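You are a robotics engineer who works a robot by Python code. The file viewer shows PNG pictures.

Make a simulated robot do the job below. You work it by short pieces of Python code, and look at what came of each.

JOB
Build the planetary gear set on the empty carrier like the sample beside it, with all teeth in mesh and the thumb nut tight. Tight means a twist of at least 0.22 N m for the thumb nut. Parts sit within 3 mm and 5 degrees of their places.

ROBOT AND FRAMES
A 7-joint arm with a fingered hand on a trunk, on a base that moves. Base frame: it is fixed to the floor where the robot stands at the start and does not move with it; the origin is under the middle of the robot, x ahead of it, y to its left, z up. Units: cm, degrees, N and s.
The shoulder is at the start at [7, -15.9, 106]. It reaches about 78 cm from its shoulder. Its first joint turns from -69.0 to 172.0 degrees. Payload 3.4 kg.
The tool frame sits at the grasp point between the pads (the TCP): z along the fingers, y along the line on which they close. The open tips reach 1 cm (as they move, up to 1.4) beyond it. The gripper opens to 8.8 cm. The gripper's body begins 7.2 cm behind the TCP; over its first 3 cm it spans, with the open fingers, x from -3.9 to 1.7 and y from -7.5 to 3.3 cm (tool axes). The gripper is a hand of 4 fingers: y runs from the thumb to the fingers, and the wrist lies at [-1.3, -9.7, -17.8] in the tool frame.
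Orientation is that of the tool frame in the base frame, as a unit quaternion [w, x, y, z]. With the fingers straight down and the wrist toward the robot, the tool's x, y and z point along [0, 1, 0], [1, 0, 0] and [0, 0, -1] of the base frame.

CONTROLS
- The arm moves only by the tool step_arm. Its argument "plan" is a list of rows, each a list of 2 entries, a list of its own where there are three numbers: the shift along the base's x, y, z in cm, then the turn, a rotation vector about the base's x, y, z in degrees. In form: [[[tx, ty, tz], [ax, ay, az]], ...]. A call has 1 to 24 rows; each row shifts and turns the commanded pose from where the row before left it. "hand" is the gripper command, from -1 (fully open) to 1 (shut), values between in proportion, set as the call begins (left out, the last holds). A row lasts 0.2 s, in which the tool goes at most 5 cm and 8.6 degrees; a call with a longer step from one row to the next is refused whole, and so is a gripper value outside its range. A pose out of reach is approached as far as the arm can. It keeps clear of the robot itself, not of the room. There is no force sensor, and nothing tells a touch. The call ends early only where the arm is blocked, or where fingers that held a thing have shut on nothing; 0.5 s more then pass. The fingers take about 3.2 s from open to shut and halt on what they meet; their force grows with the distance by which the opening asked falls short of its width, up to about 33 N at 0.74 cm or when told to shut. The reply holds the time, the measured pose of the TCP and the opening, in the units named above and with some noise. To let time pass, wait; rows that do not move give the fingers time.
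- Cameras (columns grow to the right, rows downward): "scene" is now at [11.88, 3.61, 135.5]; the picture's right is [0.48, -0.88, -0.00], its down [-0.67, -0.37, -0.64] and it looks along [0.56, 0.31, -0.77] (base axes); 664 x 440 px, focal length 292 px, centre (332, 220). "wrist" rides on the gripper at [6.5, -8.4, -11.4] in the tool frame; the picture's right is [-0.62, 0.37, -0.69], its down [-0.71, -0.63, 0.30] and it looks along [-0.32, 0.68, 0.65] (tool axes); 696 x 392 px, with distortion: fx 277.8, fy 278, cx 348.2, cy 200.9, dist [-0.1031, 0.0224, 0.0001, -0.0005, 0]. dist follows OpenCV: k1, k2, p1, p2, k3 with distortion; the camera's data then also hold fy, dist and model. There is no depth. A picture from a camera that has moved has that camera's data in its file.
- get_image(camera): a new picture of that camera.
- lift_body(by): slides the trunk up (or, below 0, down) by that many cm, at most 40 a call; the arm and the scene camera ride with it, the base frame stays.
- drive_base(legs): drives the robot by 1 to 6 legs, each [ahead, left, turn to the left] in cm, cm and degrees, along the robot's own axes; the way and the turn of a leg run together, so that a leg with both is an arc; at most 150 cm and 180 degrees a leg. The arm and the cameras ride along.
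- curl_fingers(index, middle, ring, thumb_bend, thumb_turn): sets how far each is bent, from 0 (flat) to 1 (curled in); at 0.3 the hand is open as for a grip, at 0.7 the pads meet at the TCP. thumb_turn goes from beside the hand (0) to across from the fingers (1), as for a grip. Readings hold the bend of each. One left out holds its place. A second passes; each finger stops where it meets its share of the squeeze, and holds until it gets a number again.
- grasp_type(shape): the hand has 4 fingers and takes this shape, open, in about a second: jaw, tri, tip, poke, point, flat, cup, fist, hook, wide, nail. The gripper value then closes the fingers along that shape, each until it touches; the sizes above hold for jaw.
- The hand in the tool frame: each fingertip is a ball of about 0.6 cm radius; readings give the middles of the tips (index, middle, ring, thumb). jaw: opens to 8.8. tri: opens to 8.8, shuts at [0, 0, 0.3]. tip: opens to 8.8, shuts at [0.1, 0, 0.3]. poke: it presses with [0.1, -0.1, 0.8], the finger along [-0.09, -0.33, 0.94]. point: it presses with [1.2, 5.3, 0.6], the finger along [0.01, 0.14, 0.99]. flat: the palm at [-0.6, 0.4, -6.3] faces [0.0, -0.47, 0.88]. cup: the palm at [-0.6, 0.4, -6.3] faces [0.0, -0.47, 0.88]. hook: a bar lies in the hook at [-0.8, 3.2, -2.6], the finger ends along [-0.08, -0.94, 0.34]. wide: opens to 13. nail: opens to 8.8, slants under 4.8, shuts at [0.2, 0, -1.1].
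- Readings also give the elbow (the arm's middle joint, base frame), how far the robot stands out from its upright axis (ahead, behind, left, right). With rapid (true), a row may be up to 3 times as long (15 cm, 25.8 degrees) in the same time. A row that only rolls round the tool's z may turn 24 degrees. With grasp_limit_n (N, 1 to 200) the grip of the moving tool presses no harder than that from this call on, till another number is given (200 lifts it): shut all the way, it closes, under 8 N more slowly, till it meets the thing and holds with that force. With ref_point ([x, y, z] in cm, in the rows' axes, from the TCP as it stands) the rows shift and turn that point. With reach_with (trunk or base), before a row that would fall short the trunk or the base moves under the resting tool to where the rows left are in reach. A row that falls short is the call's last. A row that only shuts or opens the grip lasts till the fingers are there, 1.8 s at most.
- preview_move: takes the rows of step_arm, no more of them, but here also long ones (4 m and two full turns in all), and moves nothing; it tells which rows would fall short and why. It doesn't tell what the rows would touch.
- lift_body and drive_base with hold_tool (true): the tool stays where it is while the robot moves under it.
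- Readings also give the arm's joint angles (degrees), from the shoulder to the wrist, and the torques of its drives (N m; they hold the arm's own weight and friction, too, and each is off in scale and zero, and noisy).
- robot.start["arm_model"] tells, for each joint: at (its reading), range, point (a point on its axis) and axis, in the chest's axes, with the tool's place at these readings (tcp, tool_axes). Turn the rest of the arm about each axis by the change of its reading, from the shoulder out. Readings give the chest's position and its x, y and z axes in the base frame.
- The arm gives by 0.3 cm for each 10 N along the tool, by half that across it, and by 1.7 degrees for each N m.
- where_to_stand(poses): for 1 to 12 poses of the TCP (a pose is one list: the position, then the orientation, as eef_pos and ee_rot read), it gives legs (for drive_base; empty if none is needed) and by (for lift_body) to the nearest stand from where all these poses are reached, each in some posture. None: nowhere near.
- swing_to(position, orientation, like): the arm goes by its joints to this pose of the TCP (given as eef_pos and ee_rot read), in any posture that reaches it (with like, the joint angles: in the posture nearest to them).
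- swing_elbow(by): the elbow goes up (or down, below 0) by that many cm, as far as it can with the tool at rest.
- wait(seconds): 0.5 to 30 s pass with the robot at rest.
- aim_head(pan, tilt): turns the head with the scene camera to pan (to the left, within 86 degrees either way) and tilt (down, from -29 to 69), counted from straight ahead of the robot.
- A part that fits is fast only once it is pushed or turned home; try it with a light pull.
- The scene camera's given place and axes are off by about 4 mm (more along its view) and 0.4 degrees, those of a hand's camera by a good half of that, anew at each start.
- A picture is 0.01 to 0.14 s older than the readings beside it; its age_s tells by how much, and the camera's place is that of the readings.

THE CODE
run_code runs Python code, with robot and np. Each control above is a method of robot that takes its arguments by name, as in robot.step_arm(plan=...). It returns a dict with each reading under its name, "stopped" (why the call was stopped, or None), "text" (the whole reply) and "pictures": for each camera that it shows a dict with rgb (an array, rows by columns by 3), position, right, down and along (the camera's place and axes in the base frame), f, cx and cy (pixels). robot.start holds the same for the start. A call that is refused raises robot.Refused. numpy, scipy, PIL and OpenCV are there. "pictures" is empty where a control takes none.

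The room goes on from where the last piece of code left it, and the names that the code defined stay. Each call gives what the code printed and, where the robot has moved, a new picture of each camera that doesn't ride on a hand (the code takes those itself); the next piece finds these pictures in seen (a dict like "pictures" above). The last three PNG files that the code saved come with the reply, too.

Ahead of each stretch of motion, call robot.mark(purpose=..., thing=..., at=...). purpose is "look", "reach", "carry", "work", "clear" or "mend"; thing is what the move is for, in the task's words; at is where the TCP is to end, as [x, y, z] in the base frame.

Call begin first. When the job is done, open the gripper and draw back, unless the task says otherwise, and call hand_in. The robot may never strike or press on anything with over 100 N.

Request:
begin()

```text
The code runs in /workdir/runs/start0.
time: 0.0
eef_pos: [46.52, -29.21, 108.79]
ee_rot: [0.0, 0.707, 0.708, 0.0]
width: 8.78
shape: jaw
bend: [0.3, 0.3, 0.3, 0.3, 0.97]
fingertips: [[0.43, 4.91, 0.2], [-0.9, 4.97, 0.33], [-2.33, 4.99, 0.01], [-0.05, -4.99, 0.08]]
joint angles: [161.2, -19.3, -47.3, 105.8, -118.2, 56.4, 114.6]
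joint torques: [7.72, -0.41, -3.27, -4.0, 0.35, -0.11, -0.16]
elbow: [17.65, -8.68, 131.15]
trunk travel left (down, up): [-68.2, 15.8]
robot x, y, heading: [-0.05, 0.06, -0.1]
stands out: [52.9, 22.5, 22.6, 35.5]
chest position: [0.03, 0.03, 106.0]
chest axes: [[1.0, 0.0, -0.0003], [0.0, 1.0, 0.0009], [0.0003, -0.0009, 1.0]]
head pan, tilt: [28.6, 49.9]
at 0 s; pictures: scene
```

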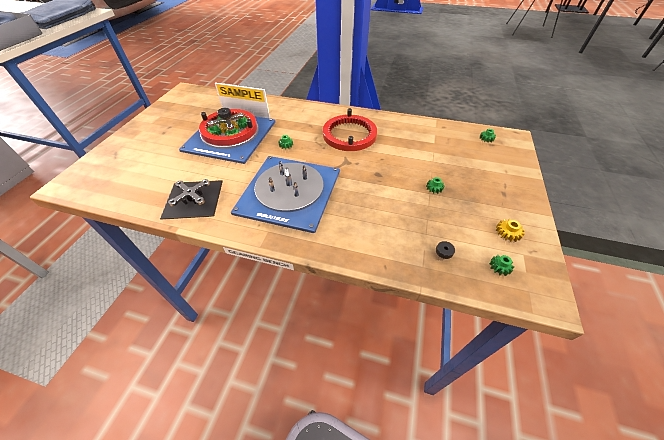

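```python
import numpy as np, cv2
from PIL import Image
s=robot.start
for k,v in s.items():
    if k not in('pictures','text'): print(k,v)
p=s['pictures']['scene']
print({k:v for k,v in p.items() if k!='rgb'})
def crop(p,x0,y0,x1,y1,k,name):
    im=p['rgb'][y0:y1,x0:x1]
    Image.fromarray(cv2.resize(im,None,fx=k,fy=k,interpolation=cv2.INTER_CUBIC)).save(name)
crop(p,150,70,390,240,5,'a.png')
crop(p,400,110,560,290,5,'b.png')
w=robot.get_image(camera='wrist')
print(w['text'])
pw=w['pictures']['wrist']
print({k:v for k,v in pw.items() if k!='rgb'})
Image.fromarray(pw['rgb']).save('c.png')
```

```text
stopped None
time 0.0
eef_pos [46.52, -29.21, 108.79]
ee_rot [0.0, 0.707, 0.708, 0.0]
width 8.78
shape jaw
bend [0.3, 0.3, 0.3, 0.3, 0.97]
fingertips [[0.43, 4.91, 0.2], [-0.9, 4.97, 0.33], [-2.33, 4.99, 0.01], [-0.05, -4.99, 0.08]]
joint angles [161.2, -19.3, -47.3, 105.8, -118.2, 56.4, 114.6]
joint torques [7.72, -0.41, -3.27, -4.0, 0.35, -0.11, -0.16]
elbow [17.65, -8.68, 131.15]
trunk travel left (down, up) [-68.2, 15.8]
robot x, y, heading [-0.05, 0.06, -0.1]
stands out [52.9, 22.5, 22.6, 35.5]
chest position [0.03, 0.03, 106.0]
chest axes [[1.0, 0.0, -0.0003], [0.0, 1.0, 0.0009], [0.0003, -0.0009, 1.0]]
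head pan, tilt [28.6, 49.9]
arm_model {'at': [161.15, -19.35, -47.28, 105.8, -118.21, 56.43, 114.64], 'range': [[-66.0, 170.0], [-23.0, 147.0], [-147.0, 147.0], [2.0, 144.0], [-164.0, 164.0], [-115.0, 115.0], [-172.0, 172.0]], 'point': [[6.96, -9.12, 0.04], [6.96, -15.79, 0.04], [9.52, -13.0, 7.53], [17.54, -8.48, 25.05], [24.65, -15.19, 25.35], [36.78, -30.24, 20.75], [40.1, -30.25, 16.35]], 'axis': [[0.0, -1.0, 0.0009], [0.9465, -0.0003, -0.3227], [0.3045, 0.3321, 0.8928], [0.6228, 0.6397, -0.4504], [0.6105, -0.7574, -0.2315], [0.7255, 0.4176, 0.547], [0.6023, -0.0007, -0.7983]], 'slides': [False, False, False, False, False, False, False], 'tcp': [46.48, -29.0, 2.97], 'tool_axes': [[-0.0002, 1.0, -0.001], [1.0, 0.0002, 0.0005], [0.0005, -0.001, -1.0]]}
{'position': array([ 11.88,   3.61, 135.5 ]), 'right': array([ 0.4784, -0.8781, -0.0009]), 'down': array([-0.6724, -0.3656, -0.6436]), 'along': array([ 0.5648,  0.3085, -0.7654]), 'f': 291.9, 'cx': 332.0, 'cy': 220.0, 'age_s': 0.052}
taken
{'position': array([ 38.22, -22.77, 120.19]), 'right': array([ 0.3701, -0.6195,  0.6923]), 'down': array([-0.6297, -0.7151, -0.3033]), 'along': array([ 0.683 , -0.3237, -0.6547]), 'f': 277.8, 'cx': 348.2, 'cy': 200.9, 'fy': 278.0, 'dist': array([-1.031e-01,  2.240e-02,  1.000e-04, -5.000e-04,  0.000e+00]), 'model': 'radial', 'age_s': 0.043}
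at 0 s; pictures: a.png, b.png, c.png
```

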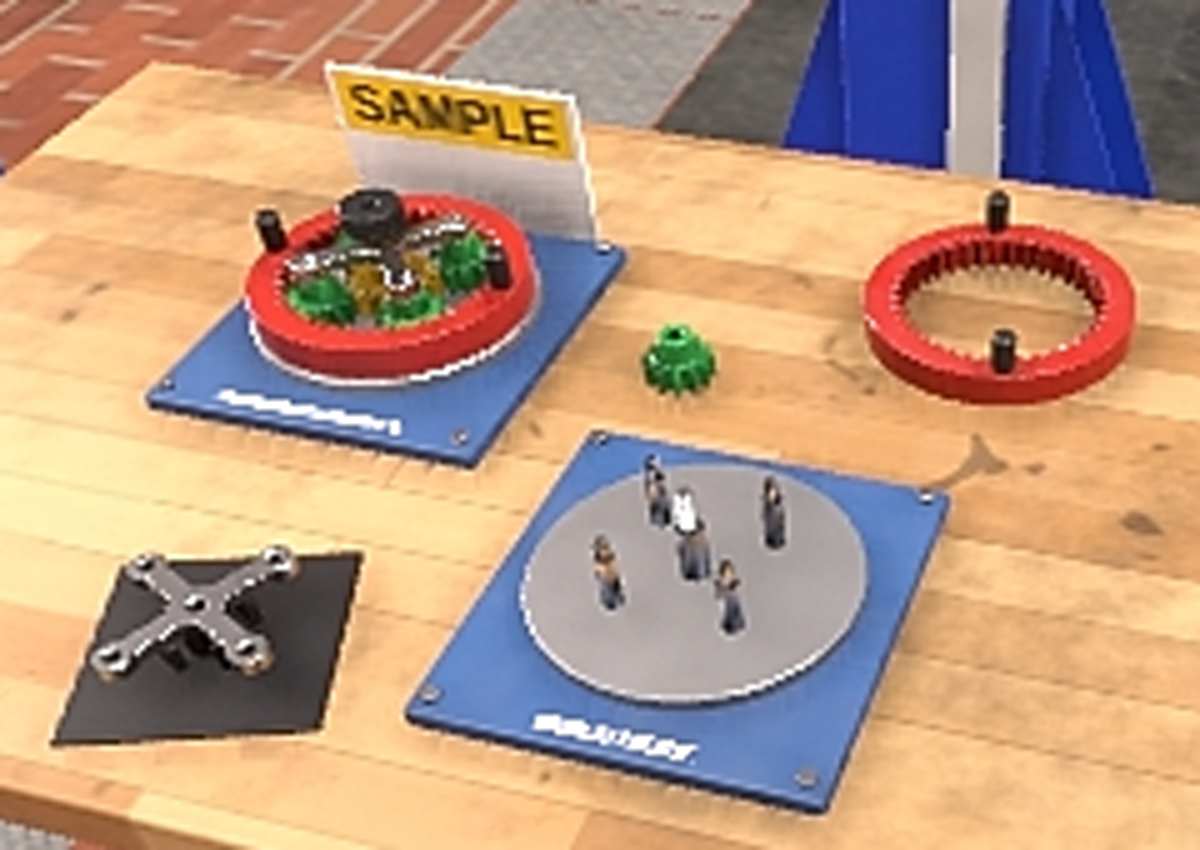

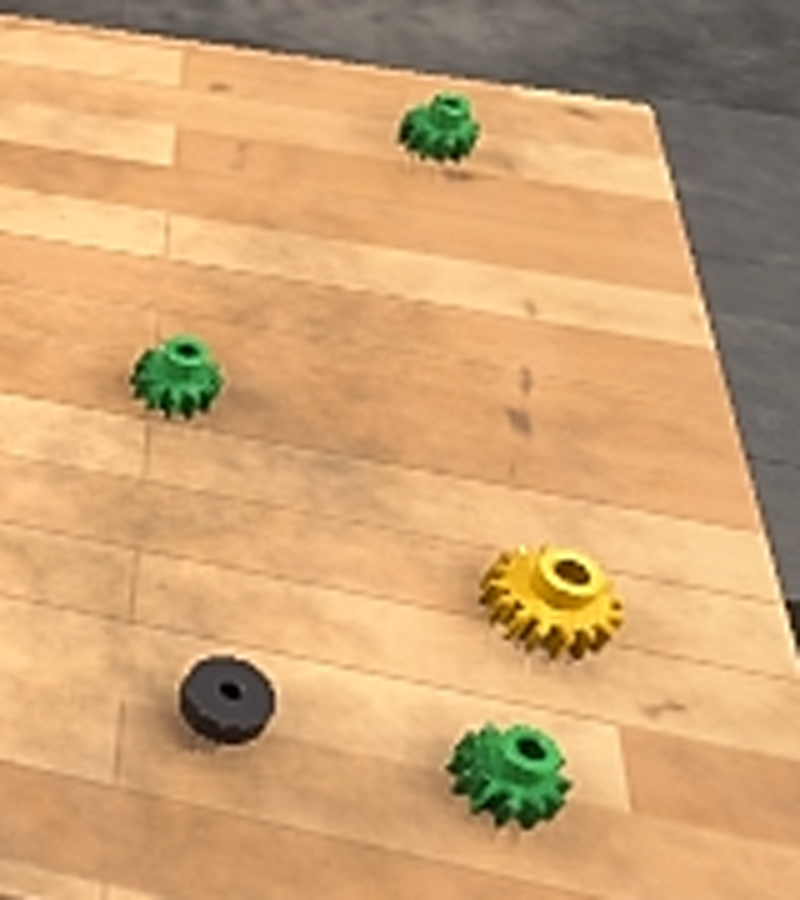

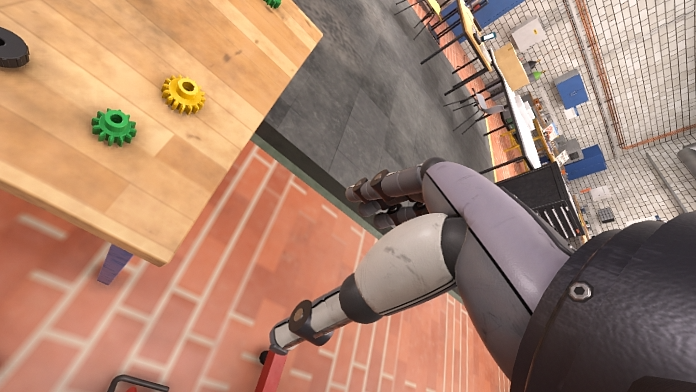

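```python
from scipy.spatial.transform import Rotation as Rot
def ray(p,u,v):
    if 'dist' in p:
        K=np.array([[p['f'],0,p['cx']],[0,p['fy'],p['cy']],[0,0,1]])
        x,y=cv2.undistortPointsIter(np.array([[[u,v]]],float),K,np.array(p['dist']),None,None,(3,50,1e-9))[0,0]
    else:
        x,y=(u-p['cx'])/p['f'],(v-p['cy'])/p['f']
    d=np.array(p['along'])+x*np.array(p['right'])+y*np.array(p['down'])
    return np.array(p['position'],float),d/np.linalg.norm(d)
def onz(p,u,v,z):
    o,d=ray(p,u,v); return o+d*(z-o[2])/d[2]
def proj(p,P):
    P=np.atleast_2d(np.array(P,float))-p['position']
    c=np.stack([P@p['right'],P@p['down'],P@p['along']],1)
    x,y=c[:,0]/c[:,2],c[:,1]/c[:,2]
    if 'dist' in p:
        k1,k2,p1,p2,k3=p['dist']; r2=x*x+y*y; g=1+k1*r2+k2*r2**2+k3*r2**3
        x,y=x*g+2*p1*x*y+p2*(r2+2*x*x), y*g+p1*(r2+2*y*y)+2*p2*x*y
    return np.stack([p['cx']+p['f']*x,p['cy']+p.get('fy',p['f'])*y],1)
def tri(obs):
    A=np.zeros((3,3));b=np.zeros(3);R=[]
    for p,u,v in obs:
        o,d=ray(p,u,v);M=np.eye(3)-np.outer(d,d);A+=M;b+=M@o;R.append((o,M))
    X=np.linalg.solve(A,b)
    return X,[np.linalg.norm(M@(X-o)) for o,M in R]
np.set_printoptions(precision=2,suppress=True,linewidth=150)
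p0=p;pw0=pw
crop(pw0,0,0,240,180,5,'a.png')
crop(pw0,100,180,260,300,6,'b.png')
crop(p0,540,290,620,350,10,'c.png')
```

```text
at 0 s; pictures: a.png, b.png, c.png
```

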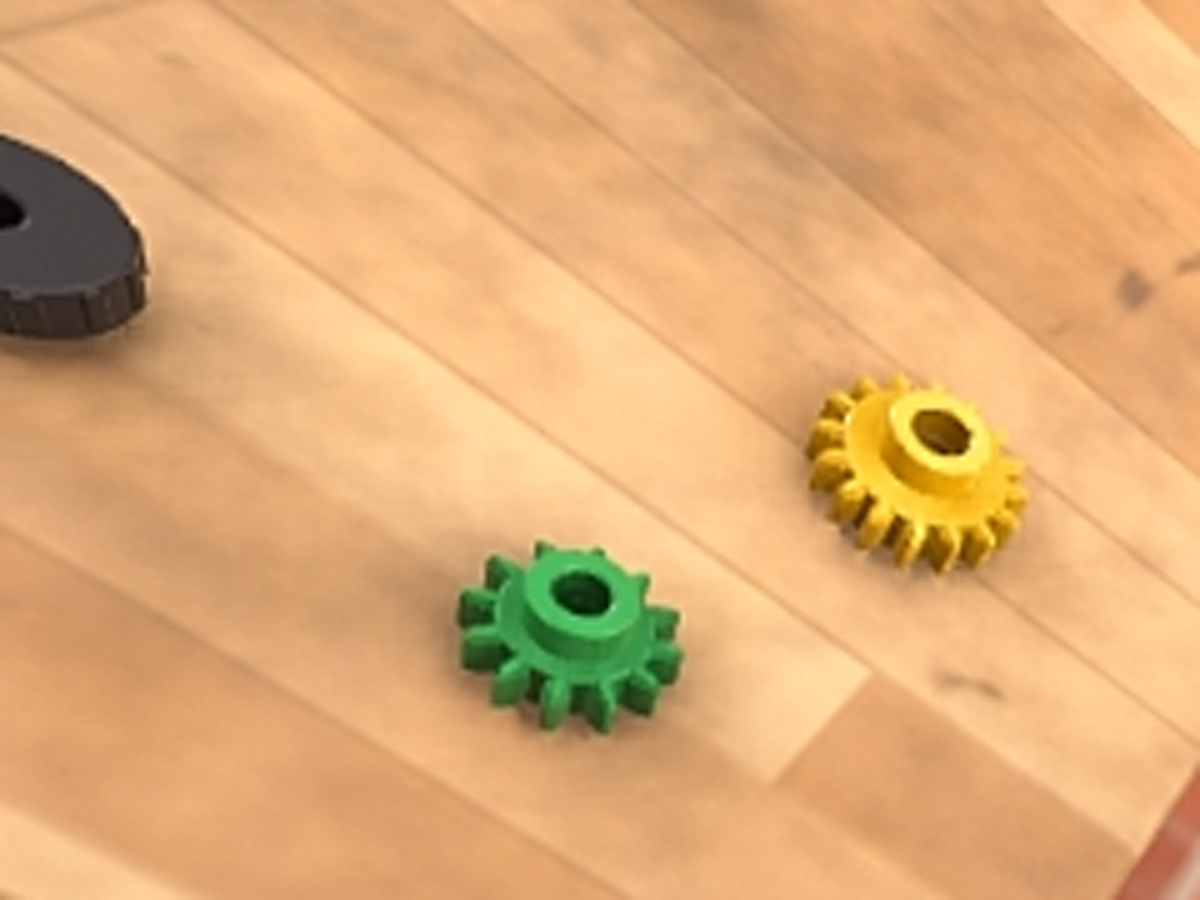

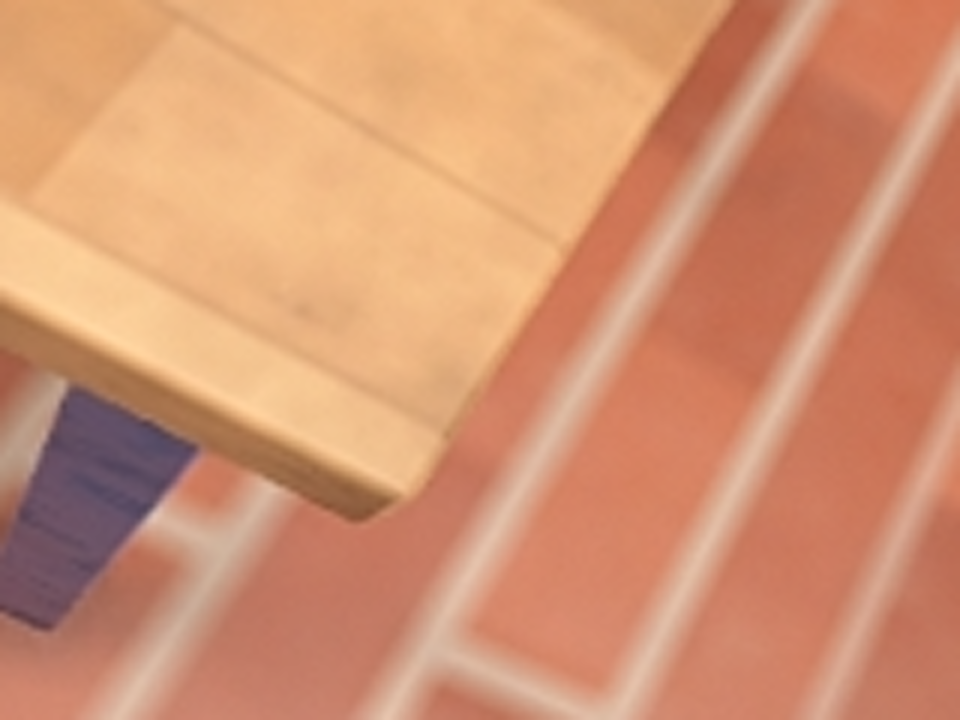

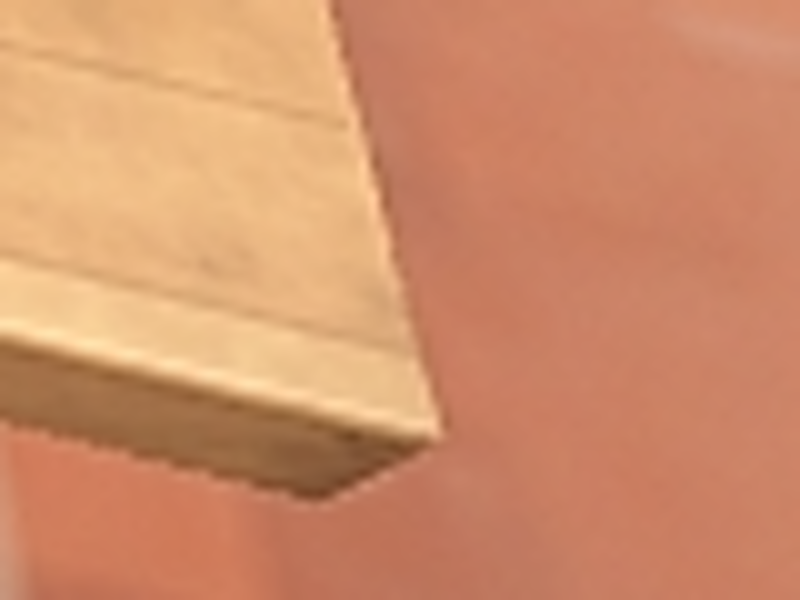

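```python
for n,a,b in [('yellow hole',(400+572/5,110+571/5),(942/5,431/5)),('green hole',(400+530/5,110+747/5),(582/5,594/5)),('corner',(540+44.2,290+43.6),(100+412/6,180+497/6)),
  ('stain',(400+665/5,110+710/5),(968/5,684/5)),('stain2',(400+518/5,110+419/5),(1133/5,289/5)),('farcorner',(400+652/5,110+104/5),(323,35))]:
    print(n,tri([(p0,*a),(pw0,*b)]))
```

```text
yellow hole (array([ 62.19, -10.94,  89.62]), [np.float64(0.16595287785479887), np.float64(0.16595287785480786)])
green hole (array([ 52.63, -10.67,  89.54]), [np.float64(0.13889173023452397), np.float64(0.1388917302345286)])
corner (array([ 46.19, -24.76,  86.82]), [np.float64(0.0020219663946549862), np.float64(0.002021966394654173)])
stain (array([ 59.16, -15.83,  87.18]), [np.float64(0.08790512071243713), np.float64(0.08790512071245778)])
stain2 (array([73.68, -8.4 , 86.91]), [np.float64(0.2447831929097837), np.float64(0.24478319290980305)])
farcorner (array([104.88, -11.41,  86.61]), [np.float64(0.4934248189275214), np.float64(0.4934248189275095)])
at 0 s; pictures: none, as the robot has not moved
```

```python
ZT=87.0
def top(p,x0,x1,y0,y1,z,k,name=None,grid=5):
    # picture: up=+x, left=+y
    H=int((x1-x0)*k);W=int((y1-y0)*k)
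    X=x1-(np.arange(H)+.5)/k;Y=y1-(np.arange(W)+.5)/k
    XX,YY=np.meshgrid(X,Y,indexing='ij')
    uv=proj(p,np.stack([XX.ravel(),YY.ravel(),np.full(XX.size,z)],1)).reshape(H,W,2).astype(np.float32)-.5
    im=cv2.remap(p['rgb'],uv[...,0],uv[...,1],cv2.INTER_CUBIC)
    im=np.ascontiguousarray(im)
    if grid:
        for x in np.arange(np.ceil(x0/grid)*grid,x1,grid):
            cv2.putText(im,'%g'%x,(2,int((x1-x)*k)),0,.4,(255,255,255),1)
            for y in np.arange(np.ceil(y0/grid)*grid,y1,grid):
                cv2.circle(im,(int((y1-y)*k),int((x1-x)*k)),1,(0,255,255),-1)
        for y in np.arange(np.ceil(y0/grid)*grid,y1,grid): cv2.putText(im,'%g'%y,(int((y1-y)*k)-8,12),0,.4,(255,255,255),1)
    if name: Image.fromarray(im).save(name)
    return im
top(p0,10,110,-30,100,ZT,10,'a.png',grid=10)
A=lambda X,Y:(150+X/5,70+Y/5)
B=lambda X,Y:(400+X/5,110+Y/5)
for n,uv,h in [('g1',B(530,747),2.5),('sun',B(572,571),2.5),('g2',B(187,349),2.5),('g3',B(453,101),2.5),('g4',A(677,331),2.5),('nut',B(231,691),2),
 ('centre base',A(695,572),1.5),('pinA',A(613,603),1.5),('pinB',A(734,627),1.5),('pinC',A(775,542),1.5),('pinD',A(661,520),1.5),
 ('ringpost1',A(997,198),4.5),('ringpost2',A(1004,336),4.5),('spider',A(196,602),3),('sample nut',A(372,203),6)]:
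    print(n,onz(p0,*uv,ZT+h))
for uv in [(31,197),(584,333.6),(530.4,130.8),(181,82)]: print(onz(p0,*uv,ZT))
```

```text
g1 [ 52.83 -10.65  89.5 ]
sun [ 62.56 -10.96  89.5 ]
g2 [68.28  6.45 89.5 ]
g3 [95.44 -0.94 89.5 ]
g4 [65.88 47.48 89.5 ]
nut [50.47 -0.34 89.  ]
centre base [51.32 36.63 88.5 ]
pinA [47.79 38.77 88.5 ]
pinB [49.15 33.04 88.5 ]
pinC [54.89 34.44 88.5 ]
pinD [53.59 40.14 88.5 ]
ringpost1 [83.32 36.85 91.5 ]
ringpost2 [71.24 30.46 91.5 ]
spider [37.82 54.02 90.  ]
sample nut [63.84 66.02 93.  ]
[20.34 88.06 87.  ]
[ 46.04 -24.62  87.  ]
[105.2  -11.43  87.  ]
[ 78.76 102.11  87.  ]
at 0 s; pictures: a.png
```

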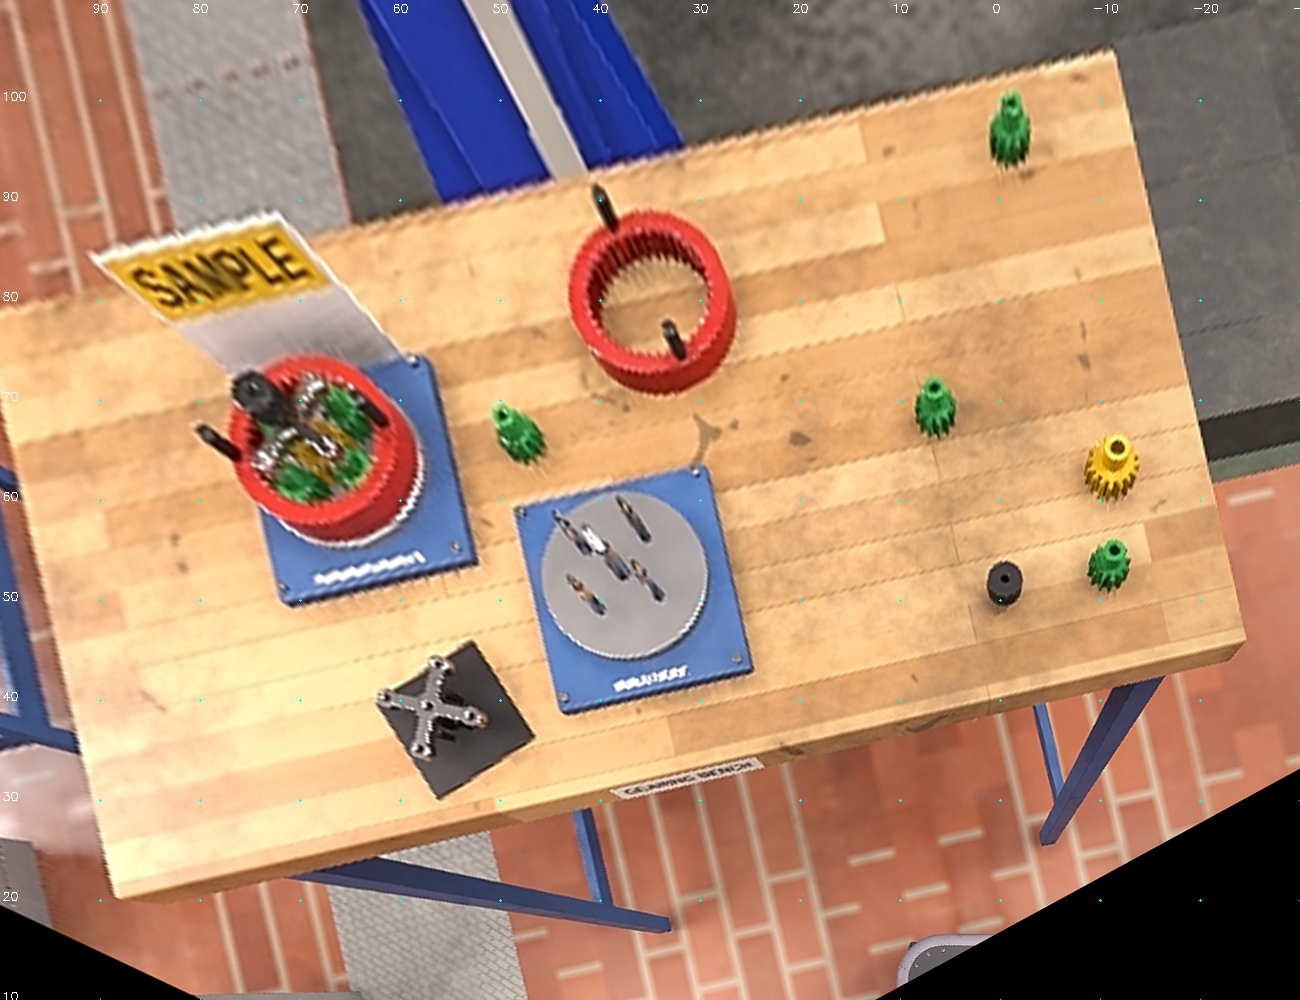

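```python
from scipy.optimize import least_squares
am=s['arm_model'];AT=np.array(am['at']);RG=np.array(am['range']);PT=np.array(am['point']);AX=np.array(am['axis']);AX/=np.linalg.norm(AX,axis=1)[:,None]
T0=np.array(am['tcp']);R0=np.array(am['tool_axes']).T
def rodr(a,t):
    K=np.array([[0,-a[2],a[1]],[a[2],0,-a[0]],[-a[1],a[0],0]]);return np.eye(3)+np.sin(t)*K+(1-np.cos(t))*K@K
def fk(q,allp=False):
    R=np.eye(3);t=np.zeros(3);pts=[];axs=[]
    for i in range(7):
        pts.append(R@PT[i]+t);axs.append(R@AX[i])
        Ri=rodr(AX[i],np.radians(q[i]-AT[i]));t=R@(PT[i]-Ri@PT[i])+t;R=R@Ri
    if allp: return R@T0+t,R@R0,np.array(pts),np.array(axs)
    return R@T0+t,R@R0
RD=np.array([[0,1,0],[1,0,0],[0,0,-1.]]).T
def Rz(a): return Rot.from_euler('z',a,degrees=True).as_matrix()
def Ryaw(a): return Rz(a)@RD
def quat(R): x,y,z,w=Rot.from_matrix(R).as_quat(); return [w,x,y,z]
def q2R(q): return Rot.from_quat([q[1],q[2],q[3],q[0]]).as_matrix()
def ik(P,R,q0,it=60):
    q=np.array(q0,float)
    for k in range(it):
        t,Rr,pts,axs=fk(q,True)
        e=np.r_[P-t,20*Rot.from_matrix(R@Rr.T).as_rotvec()]
        if np.linalg.norm(e)<.02: return q,True
        J=np.vstack([np.cross(axs,t-pts).T,20*axs.T])
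        free=np.ones(7,bool)
        for _ in range(3):
            Jf=J*free
            dq=np.degrees(Jf.T@np.linalg.solve(Jf@Jf.T+.5*np.eye(6),e))
            bad=((q<=RG[:,0]+.01)&(dq<0))|((q>=RG[:,1]-.01)&(dq>0))
            if not bad.any(): break
            free&=~bad
        dq*=min(1,10/np.abs(dq).max())
        q=np.clip(q+dq,RG[:,0],RG[:,1])
    return q,False
def track(q,P,yaw,y0=0,n=8):
    t,_=fk(q)
    for a in np.linspace(0,1,n+1)[1:]:
        q,ok=ik(t+(P-t)*a,Ryaw(y0+(yaw-y0)*a),q)
    return q,ok
def yawrange(P):
    P=np.array(P,float);yc=round(np.degrees(np.arctan2(P[1]+15.9,P[0]-7))/10)*10
    q,ok=track(AT,P,yc)
    if not ok: return None
    out=[]
    for sg in(-1,1):
        qq=q;y=yc
        while abs(y-yc)<300:
            q2,ok=ik(P,Ryaw(y+sg*10),qq)
            if not ok:break
            qq=q2;y+=sg*10
        out.append(y)
    return out
for z in(-16,-30):
  print('z',z)
  for x in(30,38,46,54,62,70):
    print(x,[(y,yawrange([x,y,z])) for y in(-45,-30,-15,0,15,30)])
print(robot.where_to_stand(poses=[[95.4,-.9,89]+quat(Ryaw(5)),[51.3,36.6,90]+quat(Ryaw(60)),[62.5,-11,89]+quat(Ryaw(0))]))
```

```text
z -16
30 [(-45, [-270, 250]), (-30, None), (-15, None), (0, None), (15, [-250, 270]), (30, None)]
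38 [(-45, [-240, 260]), (-30, [-250, 200]), (-15, None), (0, [-270, 250]), (15, [40, 160]), (30, None)]
46 [(-45, [-70, 100]), (-30, [-220, 220]), (-15, [-190, 190]), (0, [-140, 180]), (15, [40, 150]), (30, None)]
54 [(-45, [-60, 50]), (-30, [-40, 120]), (-15, [-20, 210]), (0, [10, 150]), (15, None), (30, None)]
62 [(-45, [-40, 20]), (-30, [-30, 60]), (-15, [-10, 90]), (0, [10, 90]), (15, None), (30, None)]
70 [(-45, None), (-30, [-20, 10]), (-15, [-10, 40]), (0, [10, 40]), (15, None), (30, None)]
z -30
30 [(-45, [-270, 250]), (-30, None), (-15, None), (0, None), (15, [-250, 270]), (30, [20, 90])]
38 [(-45, [-240, 260]), (-30, [-320, 220]), (-15, [-300, 190]), (0, [-270, 180]), (15, [-260, 240]), (30, [10, 80])]
46 [(-45, [-180, 90]), (-30, [-220, 230]), (-15, [-300, 200]), (0, [-280, 230]), (15, [-70, 150]), (30, [20, 60])]
54 [(-45, [-120, 50]), (-30, [-150, 100]), (-15, [-160, 150]), (0, [-110, 130]), (15, [-50, 50]), (30, None)]
62 [(-45, [-40, 10]), (-30, [-40, 50]), (-15, [-90, 80]), (0, [10, 80]), (15, None), (30, None)]
70 [(-45, None), (-30, [-20, 0]), (-15, [-10, 30]), (0, [10, 30]), (15, None), (30, None)]
{'stopped': None, 'text': 'legs: [[22.5, 15.0, 0.0], [0.0, 0.0, 30.0]]\nby: 0.0', 'legs': [[22.5, 15.0, 0.0], [0.0, 0.0, 30.0]], 'by': 0.0, 'pictures': {}}
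at 0 s; pictures: scene
```

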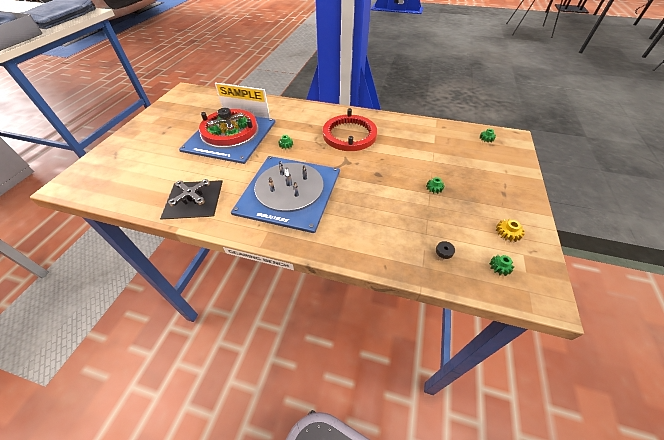

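```python
print(w.keys())
L=[robot.get_image(camera='wrist')['pictures']['wrist'] for i in range(6)]
np.set_printoptions(precision=4)
for q in L: print(q['position'],q['along'],q['right'])
a=np.array([q['rgb'] for q in L],float);print(a.std(0).mean())
print(robot.preview_move(plan=[[[15.8,18.3,-12],[0,0,10]],[[0,0,-7.5],[0,0,0]]])['text'])
import os,time; print(os.cpu_count())
np.set_printoptions(precision=2)
```

```text
dict_keys(['stopped', 'text', 'taken', 'pictures'])
[ 38.22 -22.77 120.19] [ 0.683  -0.3237 -0.6547] [ 0.3701 -0.6195  0.6923]
[ 38.22 -22.77 120.19] [ 0.683  -0.3237 -0.6547] [ 0.3701 -0.6195  0.6923]
[ 38.22 -22.77 120.19] [ 0.683  -0.3237 -0.6547] [ 0.3701 -0.6195  0.6923]
[ 38.22 -22.77 120.19] [ 0.683  -0.3237 -0.6547] [ 0.3701 -0.6195  0.6923]
[ 38.22 -22.77 120.19] [ 0.683  -0.3237 -0.6547] [ 0.3701 -0.6195  0.6923]
[ 38.22 -22.77 120.19] [ 0.683  -0.3237 -0.6547] [ 0.3701 -0.6195  0.6923]
6.074219828943197
every row is in reach
fingertips at the last pose, as now bent (base frame): [[67.1, -9.5, 89.2], [67.4, -10.8, 89.1], [67.6, -12.2, 89.4], [57.4, -11.7, 89.3]]
2
at 0 s; pictures: scene
```

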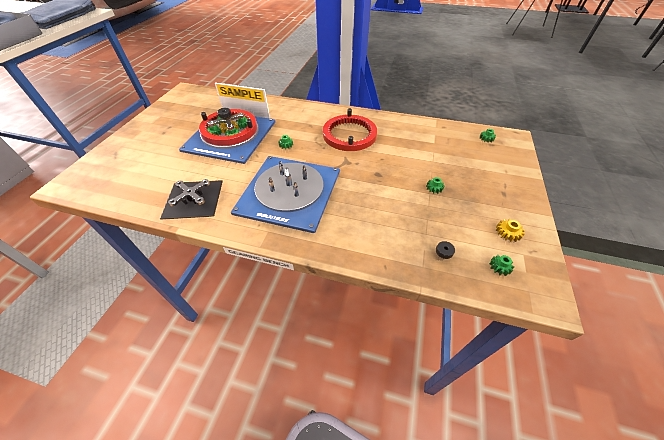

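```python
class St: pass
S=St();S.P=np.array(s['eef_pos'],float);S.R=Ryaw(0);S.r=s;S.log=[];PICS={}
def snap(name,cam='wrist',n=6):
    L=[robot.get_image(camera=cam)['pictures'][cam] for i in range(n)]
    p=dict(L[-1]);p['rgb']=np.clip(np.mean([q['rgb'] for q in L],0)+.5,0,255).astype(np.uint8)
    p['r']={k:v for k,v in S.r.items() if k!='pictures'};p['cam']=cam;p['cmd']=(S.P.copy(),S.R.copy())
    PICS[name]=p;return p
def yaw_of(R): M=R@RD.T; return np.degrees(np.arctan2(M[1,0]-M[0,1],M[0,0]+M[1,1]))
def rep(r):
    S.r=r;R=q2R(r['ee_rot'])
    print('t',r['time'],'stop',r['stopped'],'pos',r['eef_pos'],'err',np.array(r['eef_pos'])-S.P,'yaw %.1f'%yaw_of(R),'roterr',Rot.from_matrix(R@S.R.T).as_rotvec(degrees=True),'w',r['width'])
    print('   q',r['joint angles'],'tau',r['joint torques'],'elbow',r['elbow'],'chest z',r['chest position'][2]);print('   tips',r['fingertips'])
    return r
def path(wps,v=3.5,w=7.5,acc=1.3,vend=None):
    # wps: list of (P,R); corners are rounded by smoothing; returns rows
    Ps=[S.P];Rs=[S.R]
    for P,R in wps:
        P=np.array(P,float);R=Rs[-1] if R is None else (Ryaw(R) if np.isscalar(R) else R)
        Ps.append(P);Rs.append(R)
    L=[max(np.linalg.norm(Ps[i+1]-Ps[i])/v,np.degrees(Rot.from_matrix(Rs[i+1]@Rs[i].T).magnitude())/w,1e-6) for i in range(len(wps))]
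    C=np.r_[0,np.cumsum(L)];a=acc/v
    n=1
    while True:
        k=np.arange(n);sp=np.minimum(1,a*np.minimum(k+.7,n-k-.3))
        if sp.sum()>=C[-1]:break
        n+=1
    ss=np.cumsum(sp)*C[-1]/sp.sum();rows=[];Pp,Rp=S.P,S.R
    for x in ss:
        i=min(np.searchsorted(C,x-1e-9)-1,len(L)-1);i=max(i,0);f=(x-C[i])/L[i]
        P=Ps[i]+f*(Ps[i+1]-Ps[i]);R=Rot.from_rotvec(f*Rot.from_matrix(Rs[i+1]@Rs[i].T).as_rotvec()).as_matrix()@Rs[i]
        rows.append([(P-Pp).tolist(),Rot.from_matrix(R@Rp.T).as_rotvec(degrees=True).tolist()]);Pp,Rp=P,R
    return rows
def run(rows,**kw):
    for i in range(0,len(rows),24):
        ch=rows[i:i+24];r=robot.step_arm(plan=ch,**kw)
        for t,a in ch: S.P=S.P+np.array(t);S.R=Rot.from_rotvec(a,degrees=True).as_matrix()@S.R
        if r['stopped']: print(r['text']);break
    return rep(r)
def move(wps,v=3.5,w=7.5,acc=1.3,**kw): return run(path(wps,v,w,acc),**kw)
def prev(wps,**k):
    rows=path(wps,**k)
    if len(rows)>24: rows=path(wps,v=8,w=16,acc=8)
    print(len(rows),robot.preview_move(plan=rows)['text'])
def hv(width): return 1-2*width/8.8
def show(p,name,k=2): crop(p,0,0,p['rgb'].shape[1],p['rgb'].shape[0],k,name)
snap('w0');snap('s0','scene')
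robot.mark(purpose='reach',thing='sun gear',at=[62.3,-10.9,89.3])
rep(robot.grasp_type(shape='tri'))
r=move([([60,-13.5,99.5],12),([62.2,-10.9,95],15)],hand=hv(5.5))
print(r['text'],r['pictures'].keys())
p=snap('w1');snap('s1','scene');show(p,'a.png')
```

```text
t 0.9 stop None pos [46.51, -29.22, 108.82] err [-0.01 -0.01  0.03] yaw 0.1 roterr [ 0.08 -0.08  0.08] w 8.65
   q [161.2, -19.3, -47.3, 105.7, -118.3, 56.5, 114.7] tau [7.42, -0.21, -3.41, -4.08, 0.32, -0.09, -0.13] elbow [17.65, -8.68, 131.15] chest z 106.0
   tips [[0.63, 4.87, 0.14], [-0.71, 4.96, 0.31], [-2.12, -0.57, -4.17], [-0.05, -4.99, 0.08]]
t 4.3 stop None pos [62.21, -10.73, 95.1] err [0.01 0.17 0.1 ] yaw 15.1 roterr [0.05 0.25 0.11] w 5.47
   q [139.9, -13.1, -12.2, 82.7, -127.1, 30.6, 129.6] tau [12.57, 0.88, -2.15, -3.77, 0.22, -0.14, -0.15] elbow [26.92, -9.77, 125.14] chest z 106.04
   tips [[0.74, 3.21, 0.32], [-0.72, 3.43, 0.3], [-2.06, -0.57, -4.69], [-0.02, -3.39, 0.3]]
time: 4.3
eef_pos: [62.21, -10.73, 95.1]
ee_rot: [-0.002, 0.608, 0.794, -0.001]
width: 5.47
shape: tri
bend: [0.45, 0.45, 0.95, 0.46, 0.99]
fingertips: [[0.74, 3.21, 0.32], [-0.72, 3.43, 0.3], [-2.06, -0.57, -4.69], [-0.02, -3.39, 0.3]]
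joint angles: [139.9, -13.1, -12.2, 82.7, -127.1, 30.6, 129.6]
joint torques: [12.57, 0.88, -2.15, -3.77, 0.22, -0.14, -0.15]
elbow: [26.92, -9.77, 125.14]
joints allow a turn about the tool's z of: [0.0, -70.0]
trunk travel left (down, up): [-68.2, 15.8]
robot x, y, heading: [-0.05, 0.06, -0.1]
stands out: [68.3, 22.5, 22.6, 22.7]
chest position: [0.07, 0.06, 106.04]
chest axes: [[1.0, 0.0, -0.0007], [0.0, 1.0, 0.0006], [0.0007, -0.0006, 1.0]]
head pan, tilt: [28.6, 49.9] dict_keys([])
at 4 s; pictures: scene, a.png
```

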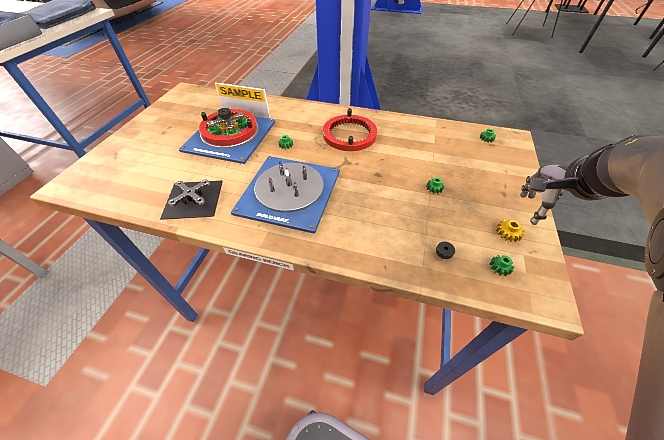

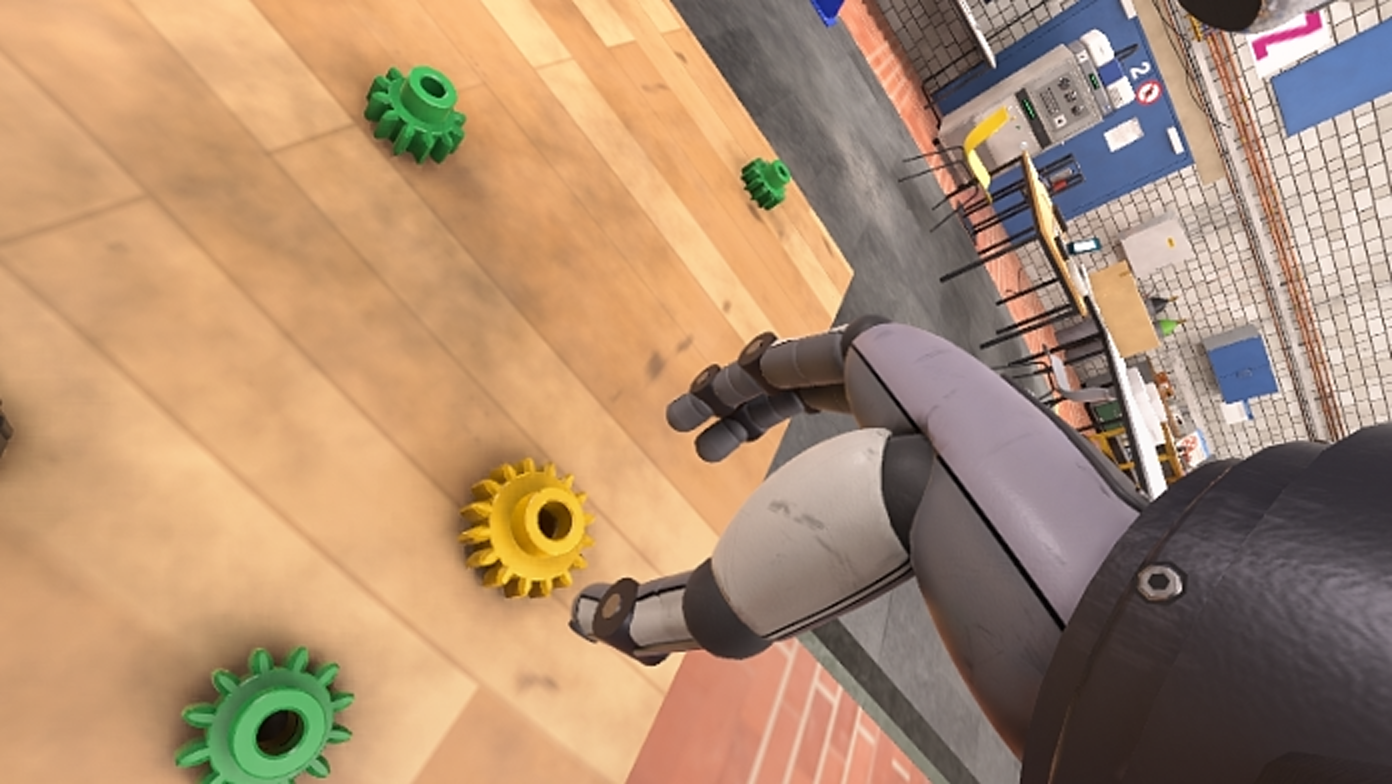

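```python
p=PICS['w1']
crop(p,220,220,310,310,10,'a.png');crop(p,170,20,250,95,10,'b.png');crop(p,80,312,190,392,10,'c.png')
```

```text
at 4 s; pictures: a.png, b.png, c.png
```

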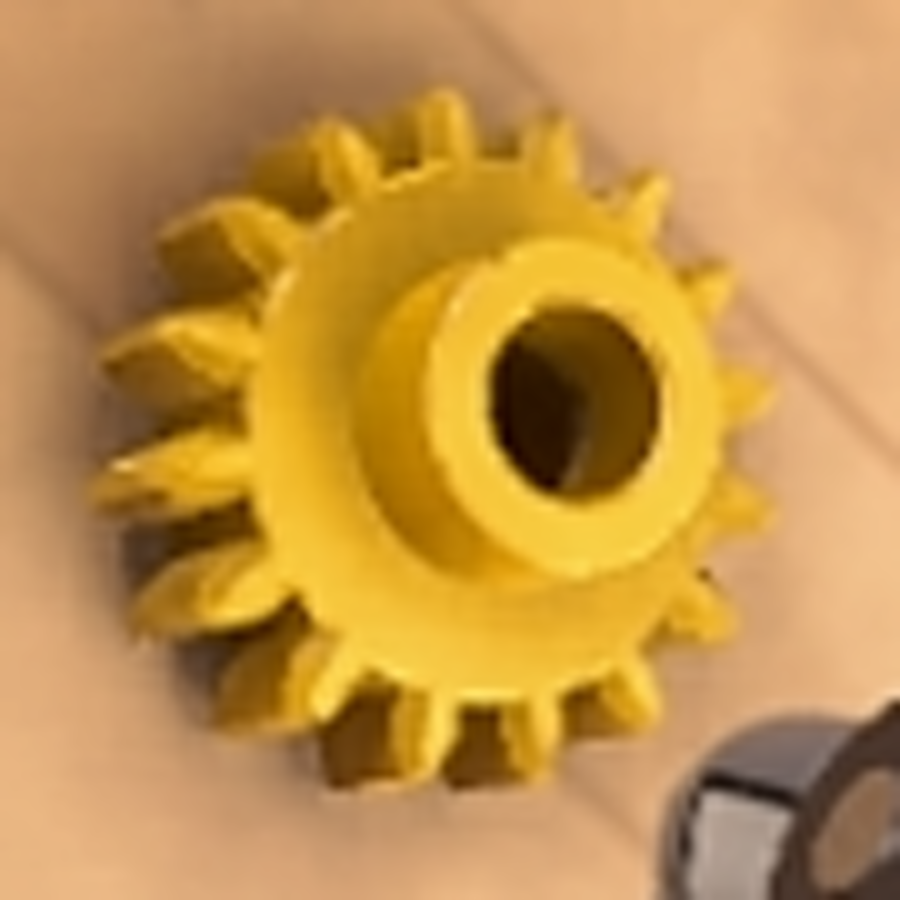

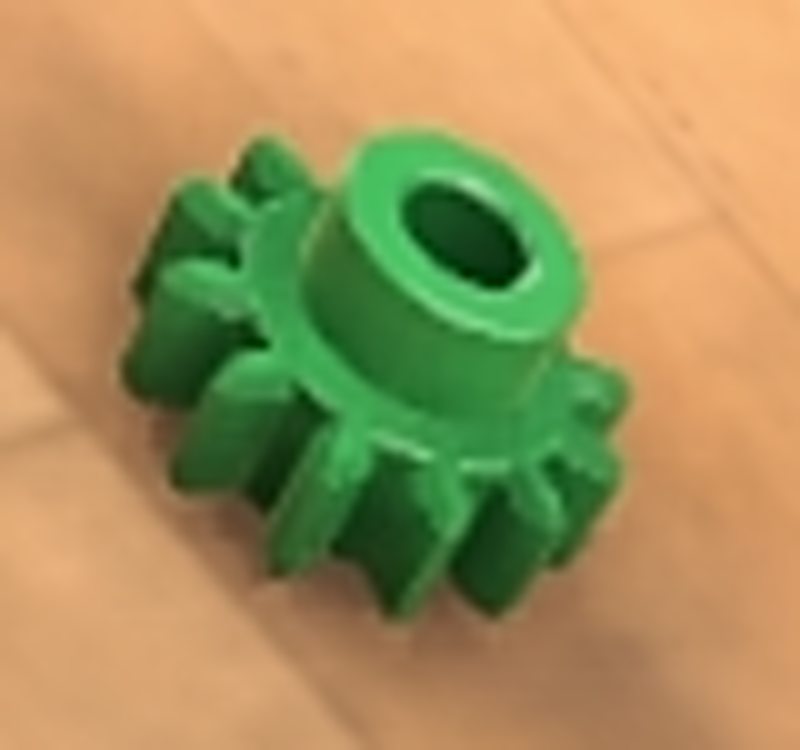

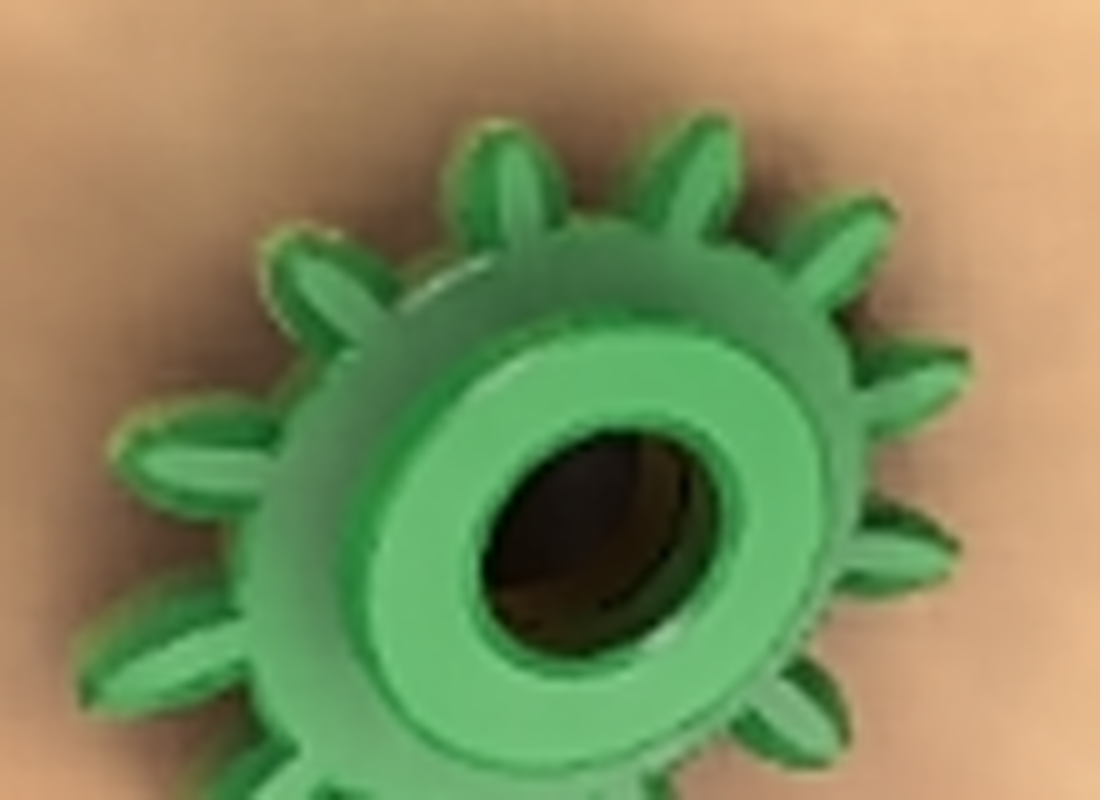

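```python
w0,w1,s0=PICS['w0'],PICS['w1'],PICS['s0']
print('sun',tri([(w0,942/5,431/5),(w1,220+57.5,220+40.2)]))
print('g1',tri([(w0,582/5,594/5),(w1,80+60.2,312+54.2)]))
print('g2',tri([(s0,*B(187,349)),(w1,170+46.7,20+23.3)]))
print('stain',tri([(w0,968/5,684/5),(w1,537/2,682/2)]))
print('stain2',tri([(w0,1133/5,289/5),(w1,655/2,365/2)]))
a=top(w1,58.5,66,-14.5,-7,89.6,100,grid=1);b=top(w0,58.5,66,-14.5,-7,89.6,100,grid=1)
Image.fromarray(np.hstack([a,b])).save('a.png')
a=top(w1,58.5,66,-14.5,-7,88.5,100,grid=1);b=top(w0,58.5,66,-14.5,-7,88.5,100,grid=1)
Image.fromarray(np.hstack([a,b])).save('b.png')
Image.fromarray(np.hstack([top(q,44,84,-25,10,87,15) for q in (w0,w1,s0)])).save('c.png')
```

```text
sun (array([ 63.09, -10.5 ,  88.24]), [np.float64(0.021218583181375393), np.float64(0.021218583181398465)])
g1 (array([ 53.13, -10.26,  88.23]), [np.float64(0.02442989184252334), np.float64(0.02442989184252428)])
g2 (array([67.87,  6.4 , 89.68]), [np.float64(0.12361153633872872), np.float64(0.12361153633873447)])
stain (array([ 60.16, -15.53,  85.49]), [np.float64(0.025479999259427885), np.float64(0.025479999259420138)])
stain2 (array([74.99, -7.87, 85.41]), [np.float64(0.04298210681875809), np.float64(0.04298210681877465)])
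at 4 s; pictures: a.png, b.png, c.png
```

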